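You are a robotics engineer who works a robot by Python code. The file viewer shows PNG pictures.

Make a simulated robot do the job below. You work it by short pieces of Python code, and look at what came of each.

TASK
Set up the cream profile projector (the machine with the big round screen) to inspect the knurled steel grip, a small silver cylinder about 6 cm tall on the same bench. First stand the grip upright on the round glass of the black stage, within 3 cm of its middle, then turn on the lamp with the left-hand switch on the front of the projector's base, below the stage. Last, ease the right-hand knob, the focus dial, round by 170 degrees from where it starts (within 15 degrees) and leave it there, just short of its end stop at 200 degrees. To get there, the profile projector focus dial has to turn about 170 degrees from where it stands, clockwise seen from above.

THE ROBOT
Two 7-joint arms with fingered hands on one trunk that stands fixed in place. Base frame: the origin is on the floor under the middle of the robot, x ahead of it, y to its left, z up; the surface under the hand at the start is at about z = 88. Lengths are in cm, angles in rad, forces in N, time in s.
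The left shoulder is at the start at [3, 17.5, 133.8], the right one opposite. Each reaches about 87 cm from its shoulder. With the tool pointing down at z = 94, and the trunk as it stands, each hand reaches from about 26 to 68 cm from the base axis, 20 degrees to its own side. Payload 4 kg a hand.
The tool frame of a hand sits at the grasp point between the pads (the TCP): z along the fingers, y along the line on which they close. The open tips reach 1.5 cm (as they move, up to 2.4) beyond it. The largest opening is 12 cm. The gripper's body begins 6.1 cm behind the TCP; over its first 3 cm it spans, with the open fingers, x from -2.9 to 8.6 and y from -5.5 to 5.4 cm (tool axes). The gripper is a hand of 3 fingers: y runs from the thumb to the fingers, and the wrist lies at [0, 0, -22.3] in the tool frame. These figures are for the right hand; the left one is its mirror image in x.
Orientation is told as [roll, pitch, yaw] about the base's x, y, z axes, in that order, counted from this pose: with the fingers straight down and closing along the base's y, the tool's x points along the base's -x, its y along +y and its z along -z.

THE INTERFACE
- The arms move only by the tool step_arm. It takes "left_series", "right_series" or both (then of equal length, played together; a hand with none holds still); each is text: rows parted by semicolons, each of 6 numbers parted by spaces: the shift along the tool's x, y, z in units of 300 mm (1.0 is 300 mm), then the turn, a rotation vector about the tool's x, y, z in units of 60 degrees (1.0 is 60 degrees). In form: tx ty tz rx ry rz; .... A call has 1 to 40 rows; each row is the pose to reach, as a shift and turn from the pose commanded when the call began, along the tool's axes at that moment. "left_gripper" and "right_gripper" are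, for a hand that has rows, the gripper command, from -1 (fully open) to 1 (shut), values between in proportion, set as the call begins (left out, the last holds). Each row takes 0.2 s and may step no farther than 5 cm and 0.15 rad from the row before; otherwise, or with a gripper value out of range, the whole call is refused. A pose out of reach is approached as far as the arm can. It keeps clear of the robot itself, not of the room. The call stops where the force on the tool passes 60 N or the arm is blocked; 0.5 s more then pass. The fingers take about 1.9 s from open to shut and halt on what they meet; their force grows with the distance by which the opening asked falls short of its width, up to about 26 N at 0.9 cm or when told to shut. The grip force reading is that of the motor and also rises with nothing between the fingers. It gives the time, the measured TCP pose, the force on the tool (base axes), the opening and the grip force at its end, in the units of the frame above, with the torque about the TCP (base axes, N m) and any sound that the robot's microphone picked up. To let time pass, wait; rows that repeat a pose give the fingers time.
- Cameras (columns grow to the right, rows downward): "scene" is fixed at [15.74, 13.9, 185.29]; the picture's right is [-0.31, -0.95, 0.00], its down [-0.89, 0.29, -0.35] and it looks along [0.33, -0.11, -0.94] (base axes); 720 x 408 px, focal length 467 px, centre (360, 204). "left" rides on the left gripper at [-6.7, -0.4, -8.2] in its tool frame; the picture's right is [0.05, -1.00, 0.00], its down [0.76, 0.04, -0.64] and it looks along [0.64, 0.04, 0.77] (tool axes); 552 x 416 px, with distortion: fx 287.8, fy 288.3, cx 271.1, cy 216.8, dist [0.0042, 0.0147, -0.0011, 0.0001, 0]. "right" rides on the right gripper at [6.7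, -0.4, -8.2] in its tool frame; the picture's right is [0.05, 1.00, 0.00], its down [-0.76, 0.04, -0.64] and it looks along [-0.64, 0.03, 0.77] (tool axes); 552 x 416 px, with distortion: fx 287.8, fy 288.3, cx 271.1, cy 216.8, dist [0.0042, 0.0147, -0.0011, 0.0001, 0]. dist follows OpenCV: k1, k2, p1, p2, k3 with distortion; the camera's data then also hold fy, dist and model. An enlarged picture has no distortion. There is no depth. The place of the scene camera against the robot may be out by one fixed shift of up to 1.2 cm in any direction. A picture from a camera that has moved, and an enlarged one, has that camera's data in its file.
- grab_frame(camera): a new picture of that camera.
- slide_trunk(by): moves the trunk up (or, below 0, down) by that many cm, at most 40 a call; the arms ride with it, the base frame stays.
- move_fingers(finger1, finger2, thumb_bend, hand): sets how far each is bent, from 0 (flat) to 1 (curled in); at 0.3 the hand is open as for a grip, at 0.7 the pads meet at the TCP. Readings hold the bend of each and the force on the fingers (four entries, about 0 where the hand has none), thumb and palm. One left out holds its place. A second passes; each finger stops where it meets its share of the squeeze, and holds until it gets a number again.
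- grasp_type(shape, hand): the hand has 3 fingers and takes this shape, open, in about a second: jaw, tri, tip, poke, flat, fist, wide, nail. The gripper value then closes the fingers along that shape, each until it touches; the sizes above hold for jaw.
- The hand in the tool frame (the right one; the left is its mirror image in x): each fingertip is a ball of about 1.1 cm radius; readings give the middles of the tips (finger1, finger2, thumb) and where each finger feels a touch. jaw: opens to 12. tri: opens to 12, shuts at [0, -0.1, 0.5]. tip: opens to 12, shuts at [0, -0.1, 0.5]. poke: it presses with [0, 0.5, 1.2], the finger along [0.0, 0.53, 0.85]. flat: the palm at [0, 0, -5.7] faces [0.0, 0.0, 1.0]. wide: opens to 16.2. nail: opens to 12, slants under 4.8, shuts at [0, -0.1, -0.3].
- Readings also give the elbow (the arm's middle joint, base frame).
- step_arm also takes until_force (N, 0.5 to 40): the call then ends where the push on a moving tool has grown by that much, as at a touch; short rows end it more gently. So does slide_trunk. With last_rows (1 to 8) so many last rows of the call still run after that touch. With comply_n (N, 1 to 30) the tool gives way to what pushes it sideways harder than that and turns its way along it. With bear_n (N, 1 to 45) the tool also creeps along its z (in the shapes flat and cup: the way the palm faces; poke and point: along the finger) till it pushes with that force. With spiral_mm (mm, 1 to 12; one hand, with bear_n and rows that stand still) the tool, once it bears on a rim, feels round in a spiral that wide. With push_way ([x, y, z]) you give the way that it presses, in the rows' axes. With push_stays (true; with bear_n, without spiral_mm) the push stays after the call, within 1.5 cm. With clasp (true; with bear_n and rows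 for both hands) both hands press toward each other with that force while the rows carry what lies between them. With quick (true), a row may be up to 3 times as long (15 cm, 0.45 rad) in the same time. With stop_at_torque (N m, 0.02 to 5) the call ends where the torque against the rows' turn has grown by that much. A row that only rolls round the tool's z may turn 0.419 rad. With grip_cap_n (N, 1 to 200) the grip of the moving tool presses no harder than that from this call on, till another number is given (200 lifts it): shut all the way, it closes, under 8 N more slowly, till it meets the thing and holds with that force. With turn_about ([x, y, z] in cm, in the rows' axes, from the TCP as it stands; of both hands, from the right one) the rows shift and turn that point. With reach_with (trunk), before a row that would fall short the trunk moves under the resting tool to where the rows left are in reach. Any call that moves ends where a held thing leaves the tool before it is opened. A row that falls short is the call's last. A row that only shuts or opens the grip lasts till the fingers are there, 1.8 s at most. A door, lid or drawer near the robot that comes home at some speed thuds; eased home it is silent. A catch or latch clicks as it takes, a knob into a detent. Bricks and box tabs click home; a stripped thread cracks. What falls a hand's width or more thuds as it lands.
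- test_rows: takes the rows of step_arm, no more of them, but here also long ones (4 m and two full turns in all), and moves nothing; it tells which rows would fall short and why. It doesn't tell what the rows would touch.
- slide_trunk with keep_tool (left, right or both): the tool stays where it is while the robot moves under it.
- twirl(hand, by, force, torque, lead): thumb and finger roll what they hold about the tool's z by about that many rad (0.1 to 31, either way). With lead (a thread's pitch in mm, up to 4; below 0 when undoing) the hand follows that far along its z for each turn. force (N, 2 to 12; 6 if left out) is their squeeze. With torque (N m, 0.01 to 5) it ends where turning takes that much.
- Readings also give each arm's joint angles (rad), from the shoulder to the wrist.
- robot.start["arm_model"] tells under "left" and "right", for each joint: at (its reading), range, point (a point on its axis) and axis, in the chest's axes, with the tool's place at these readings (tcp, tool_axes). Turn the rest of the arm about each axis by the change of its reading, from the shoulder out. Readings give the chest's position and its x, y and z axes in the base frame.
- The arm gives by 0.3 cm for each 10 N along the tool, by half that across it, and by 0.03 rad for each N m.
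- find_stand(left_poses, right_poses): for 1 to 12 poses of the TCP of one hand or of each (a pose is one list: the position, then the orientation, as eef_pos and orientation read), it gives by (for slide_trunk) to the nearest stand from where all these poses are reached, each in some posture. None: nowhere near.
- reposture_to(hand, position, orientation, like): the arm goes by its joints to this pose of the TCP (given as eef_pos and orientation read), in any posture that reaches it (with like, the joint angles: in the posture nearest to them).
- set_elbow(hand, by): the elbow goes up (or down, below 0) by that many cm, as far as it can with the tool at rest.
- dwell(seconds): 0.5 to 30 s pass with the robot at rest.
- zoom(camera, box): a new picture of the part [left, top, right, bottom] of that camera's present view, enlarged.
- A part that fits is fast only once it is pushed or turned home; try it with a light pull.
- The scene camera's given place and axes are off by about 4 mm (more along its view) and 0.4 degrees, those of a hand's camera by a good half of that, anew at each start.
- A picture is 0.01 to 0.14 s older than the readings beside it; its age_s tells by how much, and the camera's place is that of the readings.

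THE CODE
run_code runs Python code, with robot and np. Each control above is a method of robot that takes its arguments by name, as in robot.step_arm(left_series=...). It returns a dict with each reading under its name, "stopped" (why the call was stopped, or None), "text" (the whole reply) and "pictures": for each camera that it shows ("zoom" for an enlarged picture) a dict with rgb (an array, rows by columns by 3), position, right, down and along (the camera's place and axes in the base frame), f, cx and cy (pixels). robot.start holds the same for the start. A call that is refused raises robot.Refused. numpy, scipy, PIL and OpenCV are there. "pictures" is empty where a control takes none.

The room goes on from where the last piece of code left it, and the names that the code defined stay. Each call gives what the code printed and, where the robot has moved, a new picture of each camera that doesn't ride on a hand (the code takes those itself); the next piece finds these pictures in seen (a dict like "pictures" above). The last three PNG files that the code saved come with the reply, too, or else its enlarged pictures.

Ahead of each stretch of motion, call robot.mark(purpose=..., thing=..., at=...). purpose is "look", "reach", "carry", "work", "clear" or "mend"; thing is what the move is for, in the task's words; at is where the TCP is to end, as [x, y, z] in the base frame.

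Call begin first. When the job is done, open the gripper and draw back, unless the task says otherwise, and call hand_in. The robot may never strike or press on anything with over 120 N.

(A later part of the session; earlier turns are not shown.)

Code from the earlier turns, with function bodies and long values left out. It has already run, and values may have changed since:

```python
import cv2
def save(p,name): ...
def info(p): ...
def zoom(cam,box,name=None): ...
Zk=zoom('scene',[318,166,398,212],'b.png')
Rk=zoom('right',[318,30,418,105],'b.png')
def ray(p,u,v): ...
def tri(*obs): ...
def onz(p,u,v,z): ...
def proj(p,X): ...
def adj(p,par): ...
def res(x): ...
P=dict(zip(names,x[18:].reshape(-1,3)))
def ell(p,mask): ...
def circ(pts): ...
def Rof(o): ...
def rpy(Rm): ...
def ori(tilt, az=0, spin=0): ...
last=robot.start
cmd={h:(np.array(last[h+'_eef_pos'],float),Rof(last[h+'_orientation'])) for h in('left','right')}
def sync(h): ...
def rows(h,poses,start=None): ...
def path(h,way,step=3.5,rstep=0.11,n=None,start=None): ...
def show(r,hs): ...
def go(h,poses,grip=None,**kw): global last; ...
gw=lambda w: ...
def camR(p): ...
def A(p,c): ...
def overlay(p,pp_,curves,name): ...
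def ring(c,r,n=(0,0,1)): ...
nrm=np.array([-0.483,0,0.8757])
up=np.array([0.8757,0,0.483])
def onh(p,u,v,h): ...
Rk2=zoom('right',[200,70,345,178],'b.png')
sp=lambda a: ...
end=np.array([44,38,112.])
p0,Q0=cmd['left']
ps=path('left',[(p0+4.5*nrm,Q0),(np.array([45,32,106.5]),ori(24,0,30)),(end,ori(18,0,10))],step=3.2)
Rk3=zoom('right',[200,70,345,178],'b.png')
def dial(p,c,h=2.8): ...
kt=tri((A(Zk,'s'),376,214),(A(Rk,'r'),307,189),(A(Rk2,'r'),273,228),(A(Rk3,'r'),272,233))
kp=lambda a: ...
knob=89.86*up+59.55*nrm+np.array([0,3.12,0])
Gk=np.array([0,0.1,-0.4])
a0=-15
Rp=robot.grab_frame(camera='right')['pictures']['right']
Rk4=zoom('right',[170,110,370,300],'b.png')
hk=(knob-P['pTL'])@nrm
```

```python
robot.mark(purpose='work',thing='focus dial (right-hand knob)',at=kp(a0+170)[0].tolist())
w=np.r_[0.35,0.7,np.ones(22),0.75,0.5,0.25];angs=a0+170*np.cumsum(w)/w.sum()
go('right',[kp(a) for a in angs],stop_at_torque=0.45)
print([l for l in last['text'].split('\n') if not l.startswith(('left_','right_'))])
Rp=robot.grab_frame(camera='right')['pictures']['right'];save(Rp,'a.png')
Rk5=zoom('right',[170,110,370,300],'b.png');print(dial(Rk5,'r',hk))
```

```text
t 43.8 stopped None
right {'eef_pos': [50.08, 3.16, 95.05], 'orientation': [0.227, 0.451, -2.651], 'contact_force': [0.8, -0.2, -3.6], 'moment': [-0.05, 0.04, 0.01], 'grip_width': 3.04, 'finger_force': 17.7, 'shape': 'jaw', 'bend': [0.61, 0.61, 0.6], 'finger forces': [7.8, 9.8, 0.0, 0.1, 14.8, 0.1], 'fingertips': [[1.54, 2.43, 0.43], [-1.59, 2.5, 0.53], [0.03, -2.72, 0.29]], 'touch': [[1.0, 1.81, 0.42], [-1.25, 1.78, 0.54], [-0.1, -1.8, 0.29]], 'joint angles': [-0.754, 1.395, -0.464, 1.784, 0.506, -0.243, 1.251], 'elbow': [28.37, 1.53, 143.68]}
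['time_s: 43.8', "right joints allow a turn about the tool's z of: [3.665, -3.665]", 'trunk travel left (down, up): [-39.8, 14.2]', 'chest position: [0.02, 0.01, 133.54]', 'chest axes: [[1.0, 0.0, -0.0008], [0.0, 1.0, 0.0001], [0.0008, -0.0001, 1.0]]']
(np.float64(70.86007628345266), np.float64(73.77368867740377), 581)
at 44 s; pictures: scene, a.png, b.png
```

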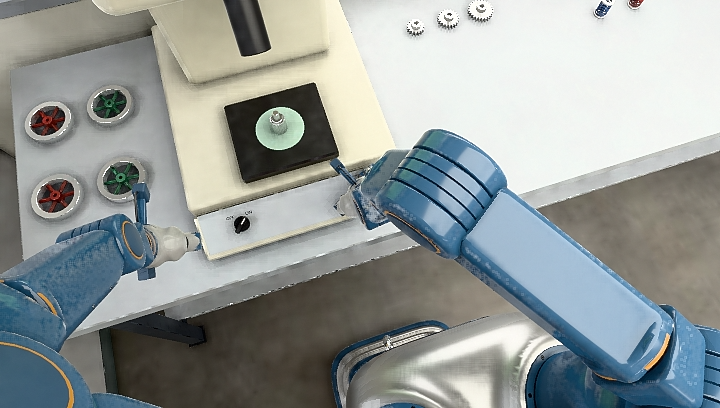

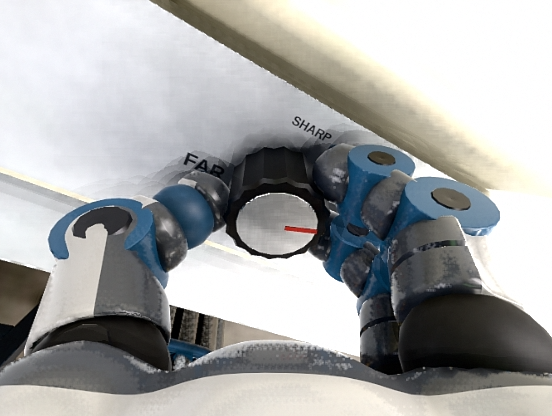

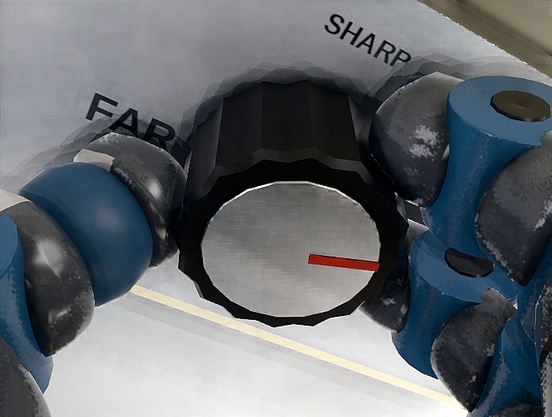

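```python
end=np.array([45,-11,112.])
robot.mark(purpose='clear',thing='focus dial (right-hand knob)',at=end.tolist())
go('right',[cmd['right']],grip=gw(5.5))
assert last['right_grip_width']>5
p0,Q0=cmd['right']
ps=path('right',[(p0+5*nrm,Q0),(np.array([45.8,-2.5,106]),ori(26,0,148)),(end,ori(22,0,135))],step=3.2)
print(np.round([p for p,_ in ps],1))
go('right',ps)
Zk6=zoom('scene',[318,166,398,212],'a.png');print(dial(Zk6,'s',hk),dial(Zk,'s',hk))
Z6=zoom('scene',[170,70,450,270],'b.png')
Zp=zoom('scene',[225,92,335,160],'c.png')
```

```text
t 45.7 stopped None
right {'eef_pos': [50.11, 3.11, 95.18], 'orientation': [0.229, 0.455, -2.651], 'contact_force': [0.6, 0.2, 0.1], 'mean force': [0.21, -0.42, -1.21], 'moment': [0.03, 0.01, 0.02], 'grip_width': 5.44, 'finger_force': 0.1, 'shape': 'jaw', 'bend': [0.52, 0.52, 0.52], 'finger forces': [0.0, 0.0, 0.0, 0.0, 0.1, 0.1], 'fingertips': [[1.55, 3.83, 0.5], [-1.57, 3.8, 0.49], [-0.03, -3.93, 0.46]], 'joint angles': [-0.752, 1.391, -0.463, 1.789, 0.503, -0.246, 1.25], 'elbow': [28.09, 1.84, 143.73]}
[[ 49.5   3.3  96.1]
 [ 48.4   3.4  98.1]
 [ 47.2   2.8 100.5]
 [ 46.5   1.2 102.8]
 [ 46.   -1.1 104.9]
 [ 45.7  -3.6 106.8]
 [ 45.4  -6.  108.6]
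 [ 45.2  -8.4 110.2]
 [ 45.1 -10.2 111.4]
 [ 45.  -11.  112. ]]
t 48.2 stopped None
right {'eef_pos': [44.99, -11.03, 112.27], 'orientation': [0.275, 0.265, -2.318], 'contact_force': [0.0, 0.6, -0.5], 'moment': [-0.02, -0.01, -0.01], 'grip_width': 5.45, 'finger_force': 0.1, 'shape': 'jaw', 'bend': [0.52, 0.52, 0.52], 'finger forces': [0.1, 0.0, 0.1, 0.0, 0.0, 0.0], 'fingertips': [[1.55, 3.83, 0.5], [-1.57, 3.8, 0.49], [-0.03, -3.93, 0.46]], 'joint angles': [-0.726, 0.723, -0.653, 2.243, 0.126, -0.016, 0.855], 'elbow': [22.33, -11.89, 160.3]}
(np.float64(71.24634641372649), np.float64(75.96874934637597), 437) (np.float64(-99.78314326787523), np.float64(-104.76524122615062), 426)
at 48 s; pictures: scene, a.png, b.png, c.png
```

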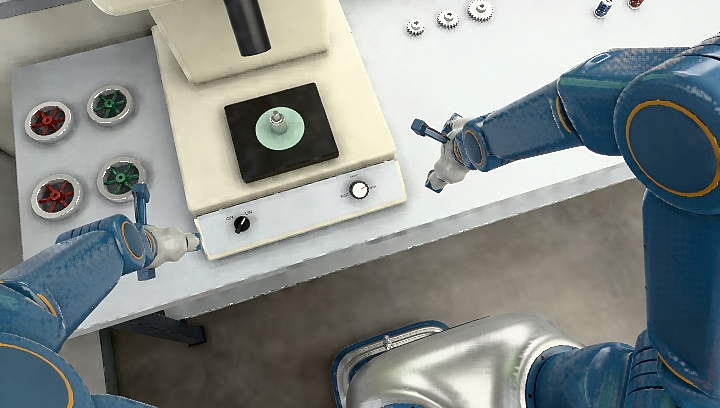

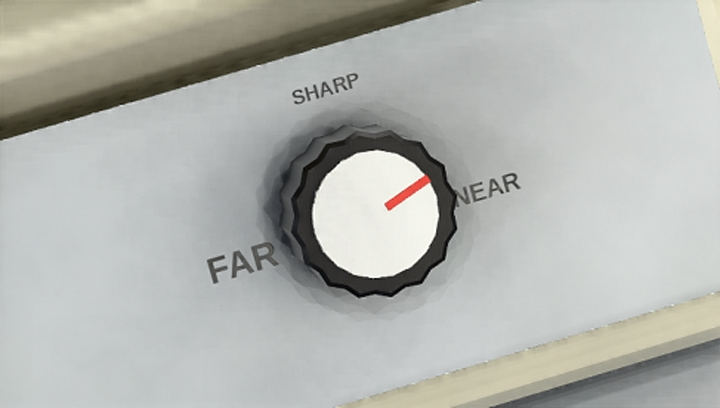

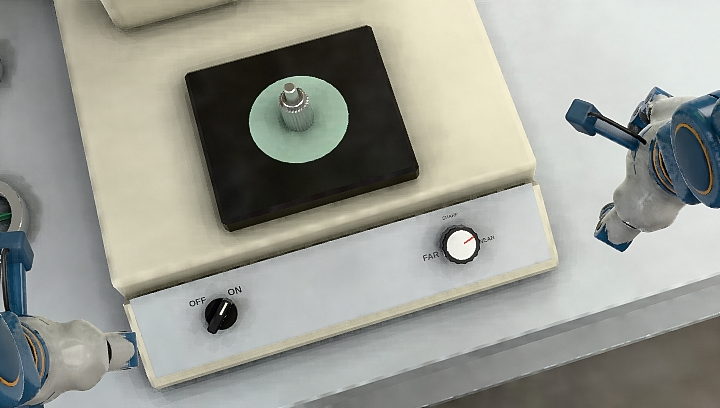

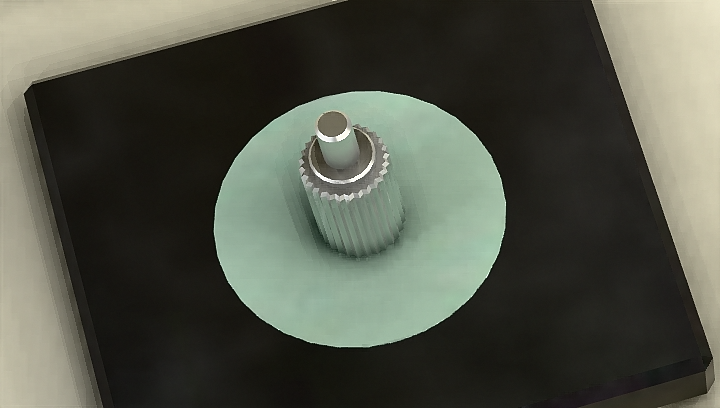

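Request:
hand_in()

```text
Handed in.
```

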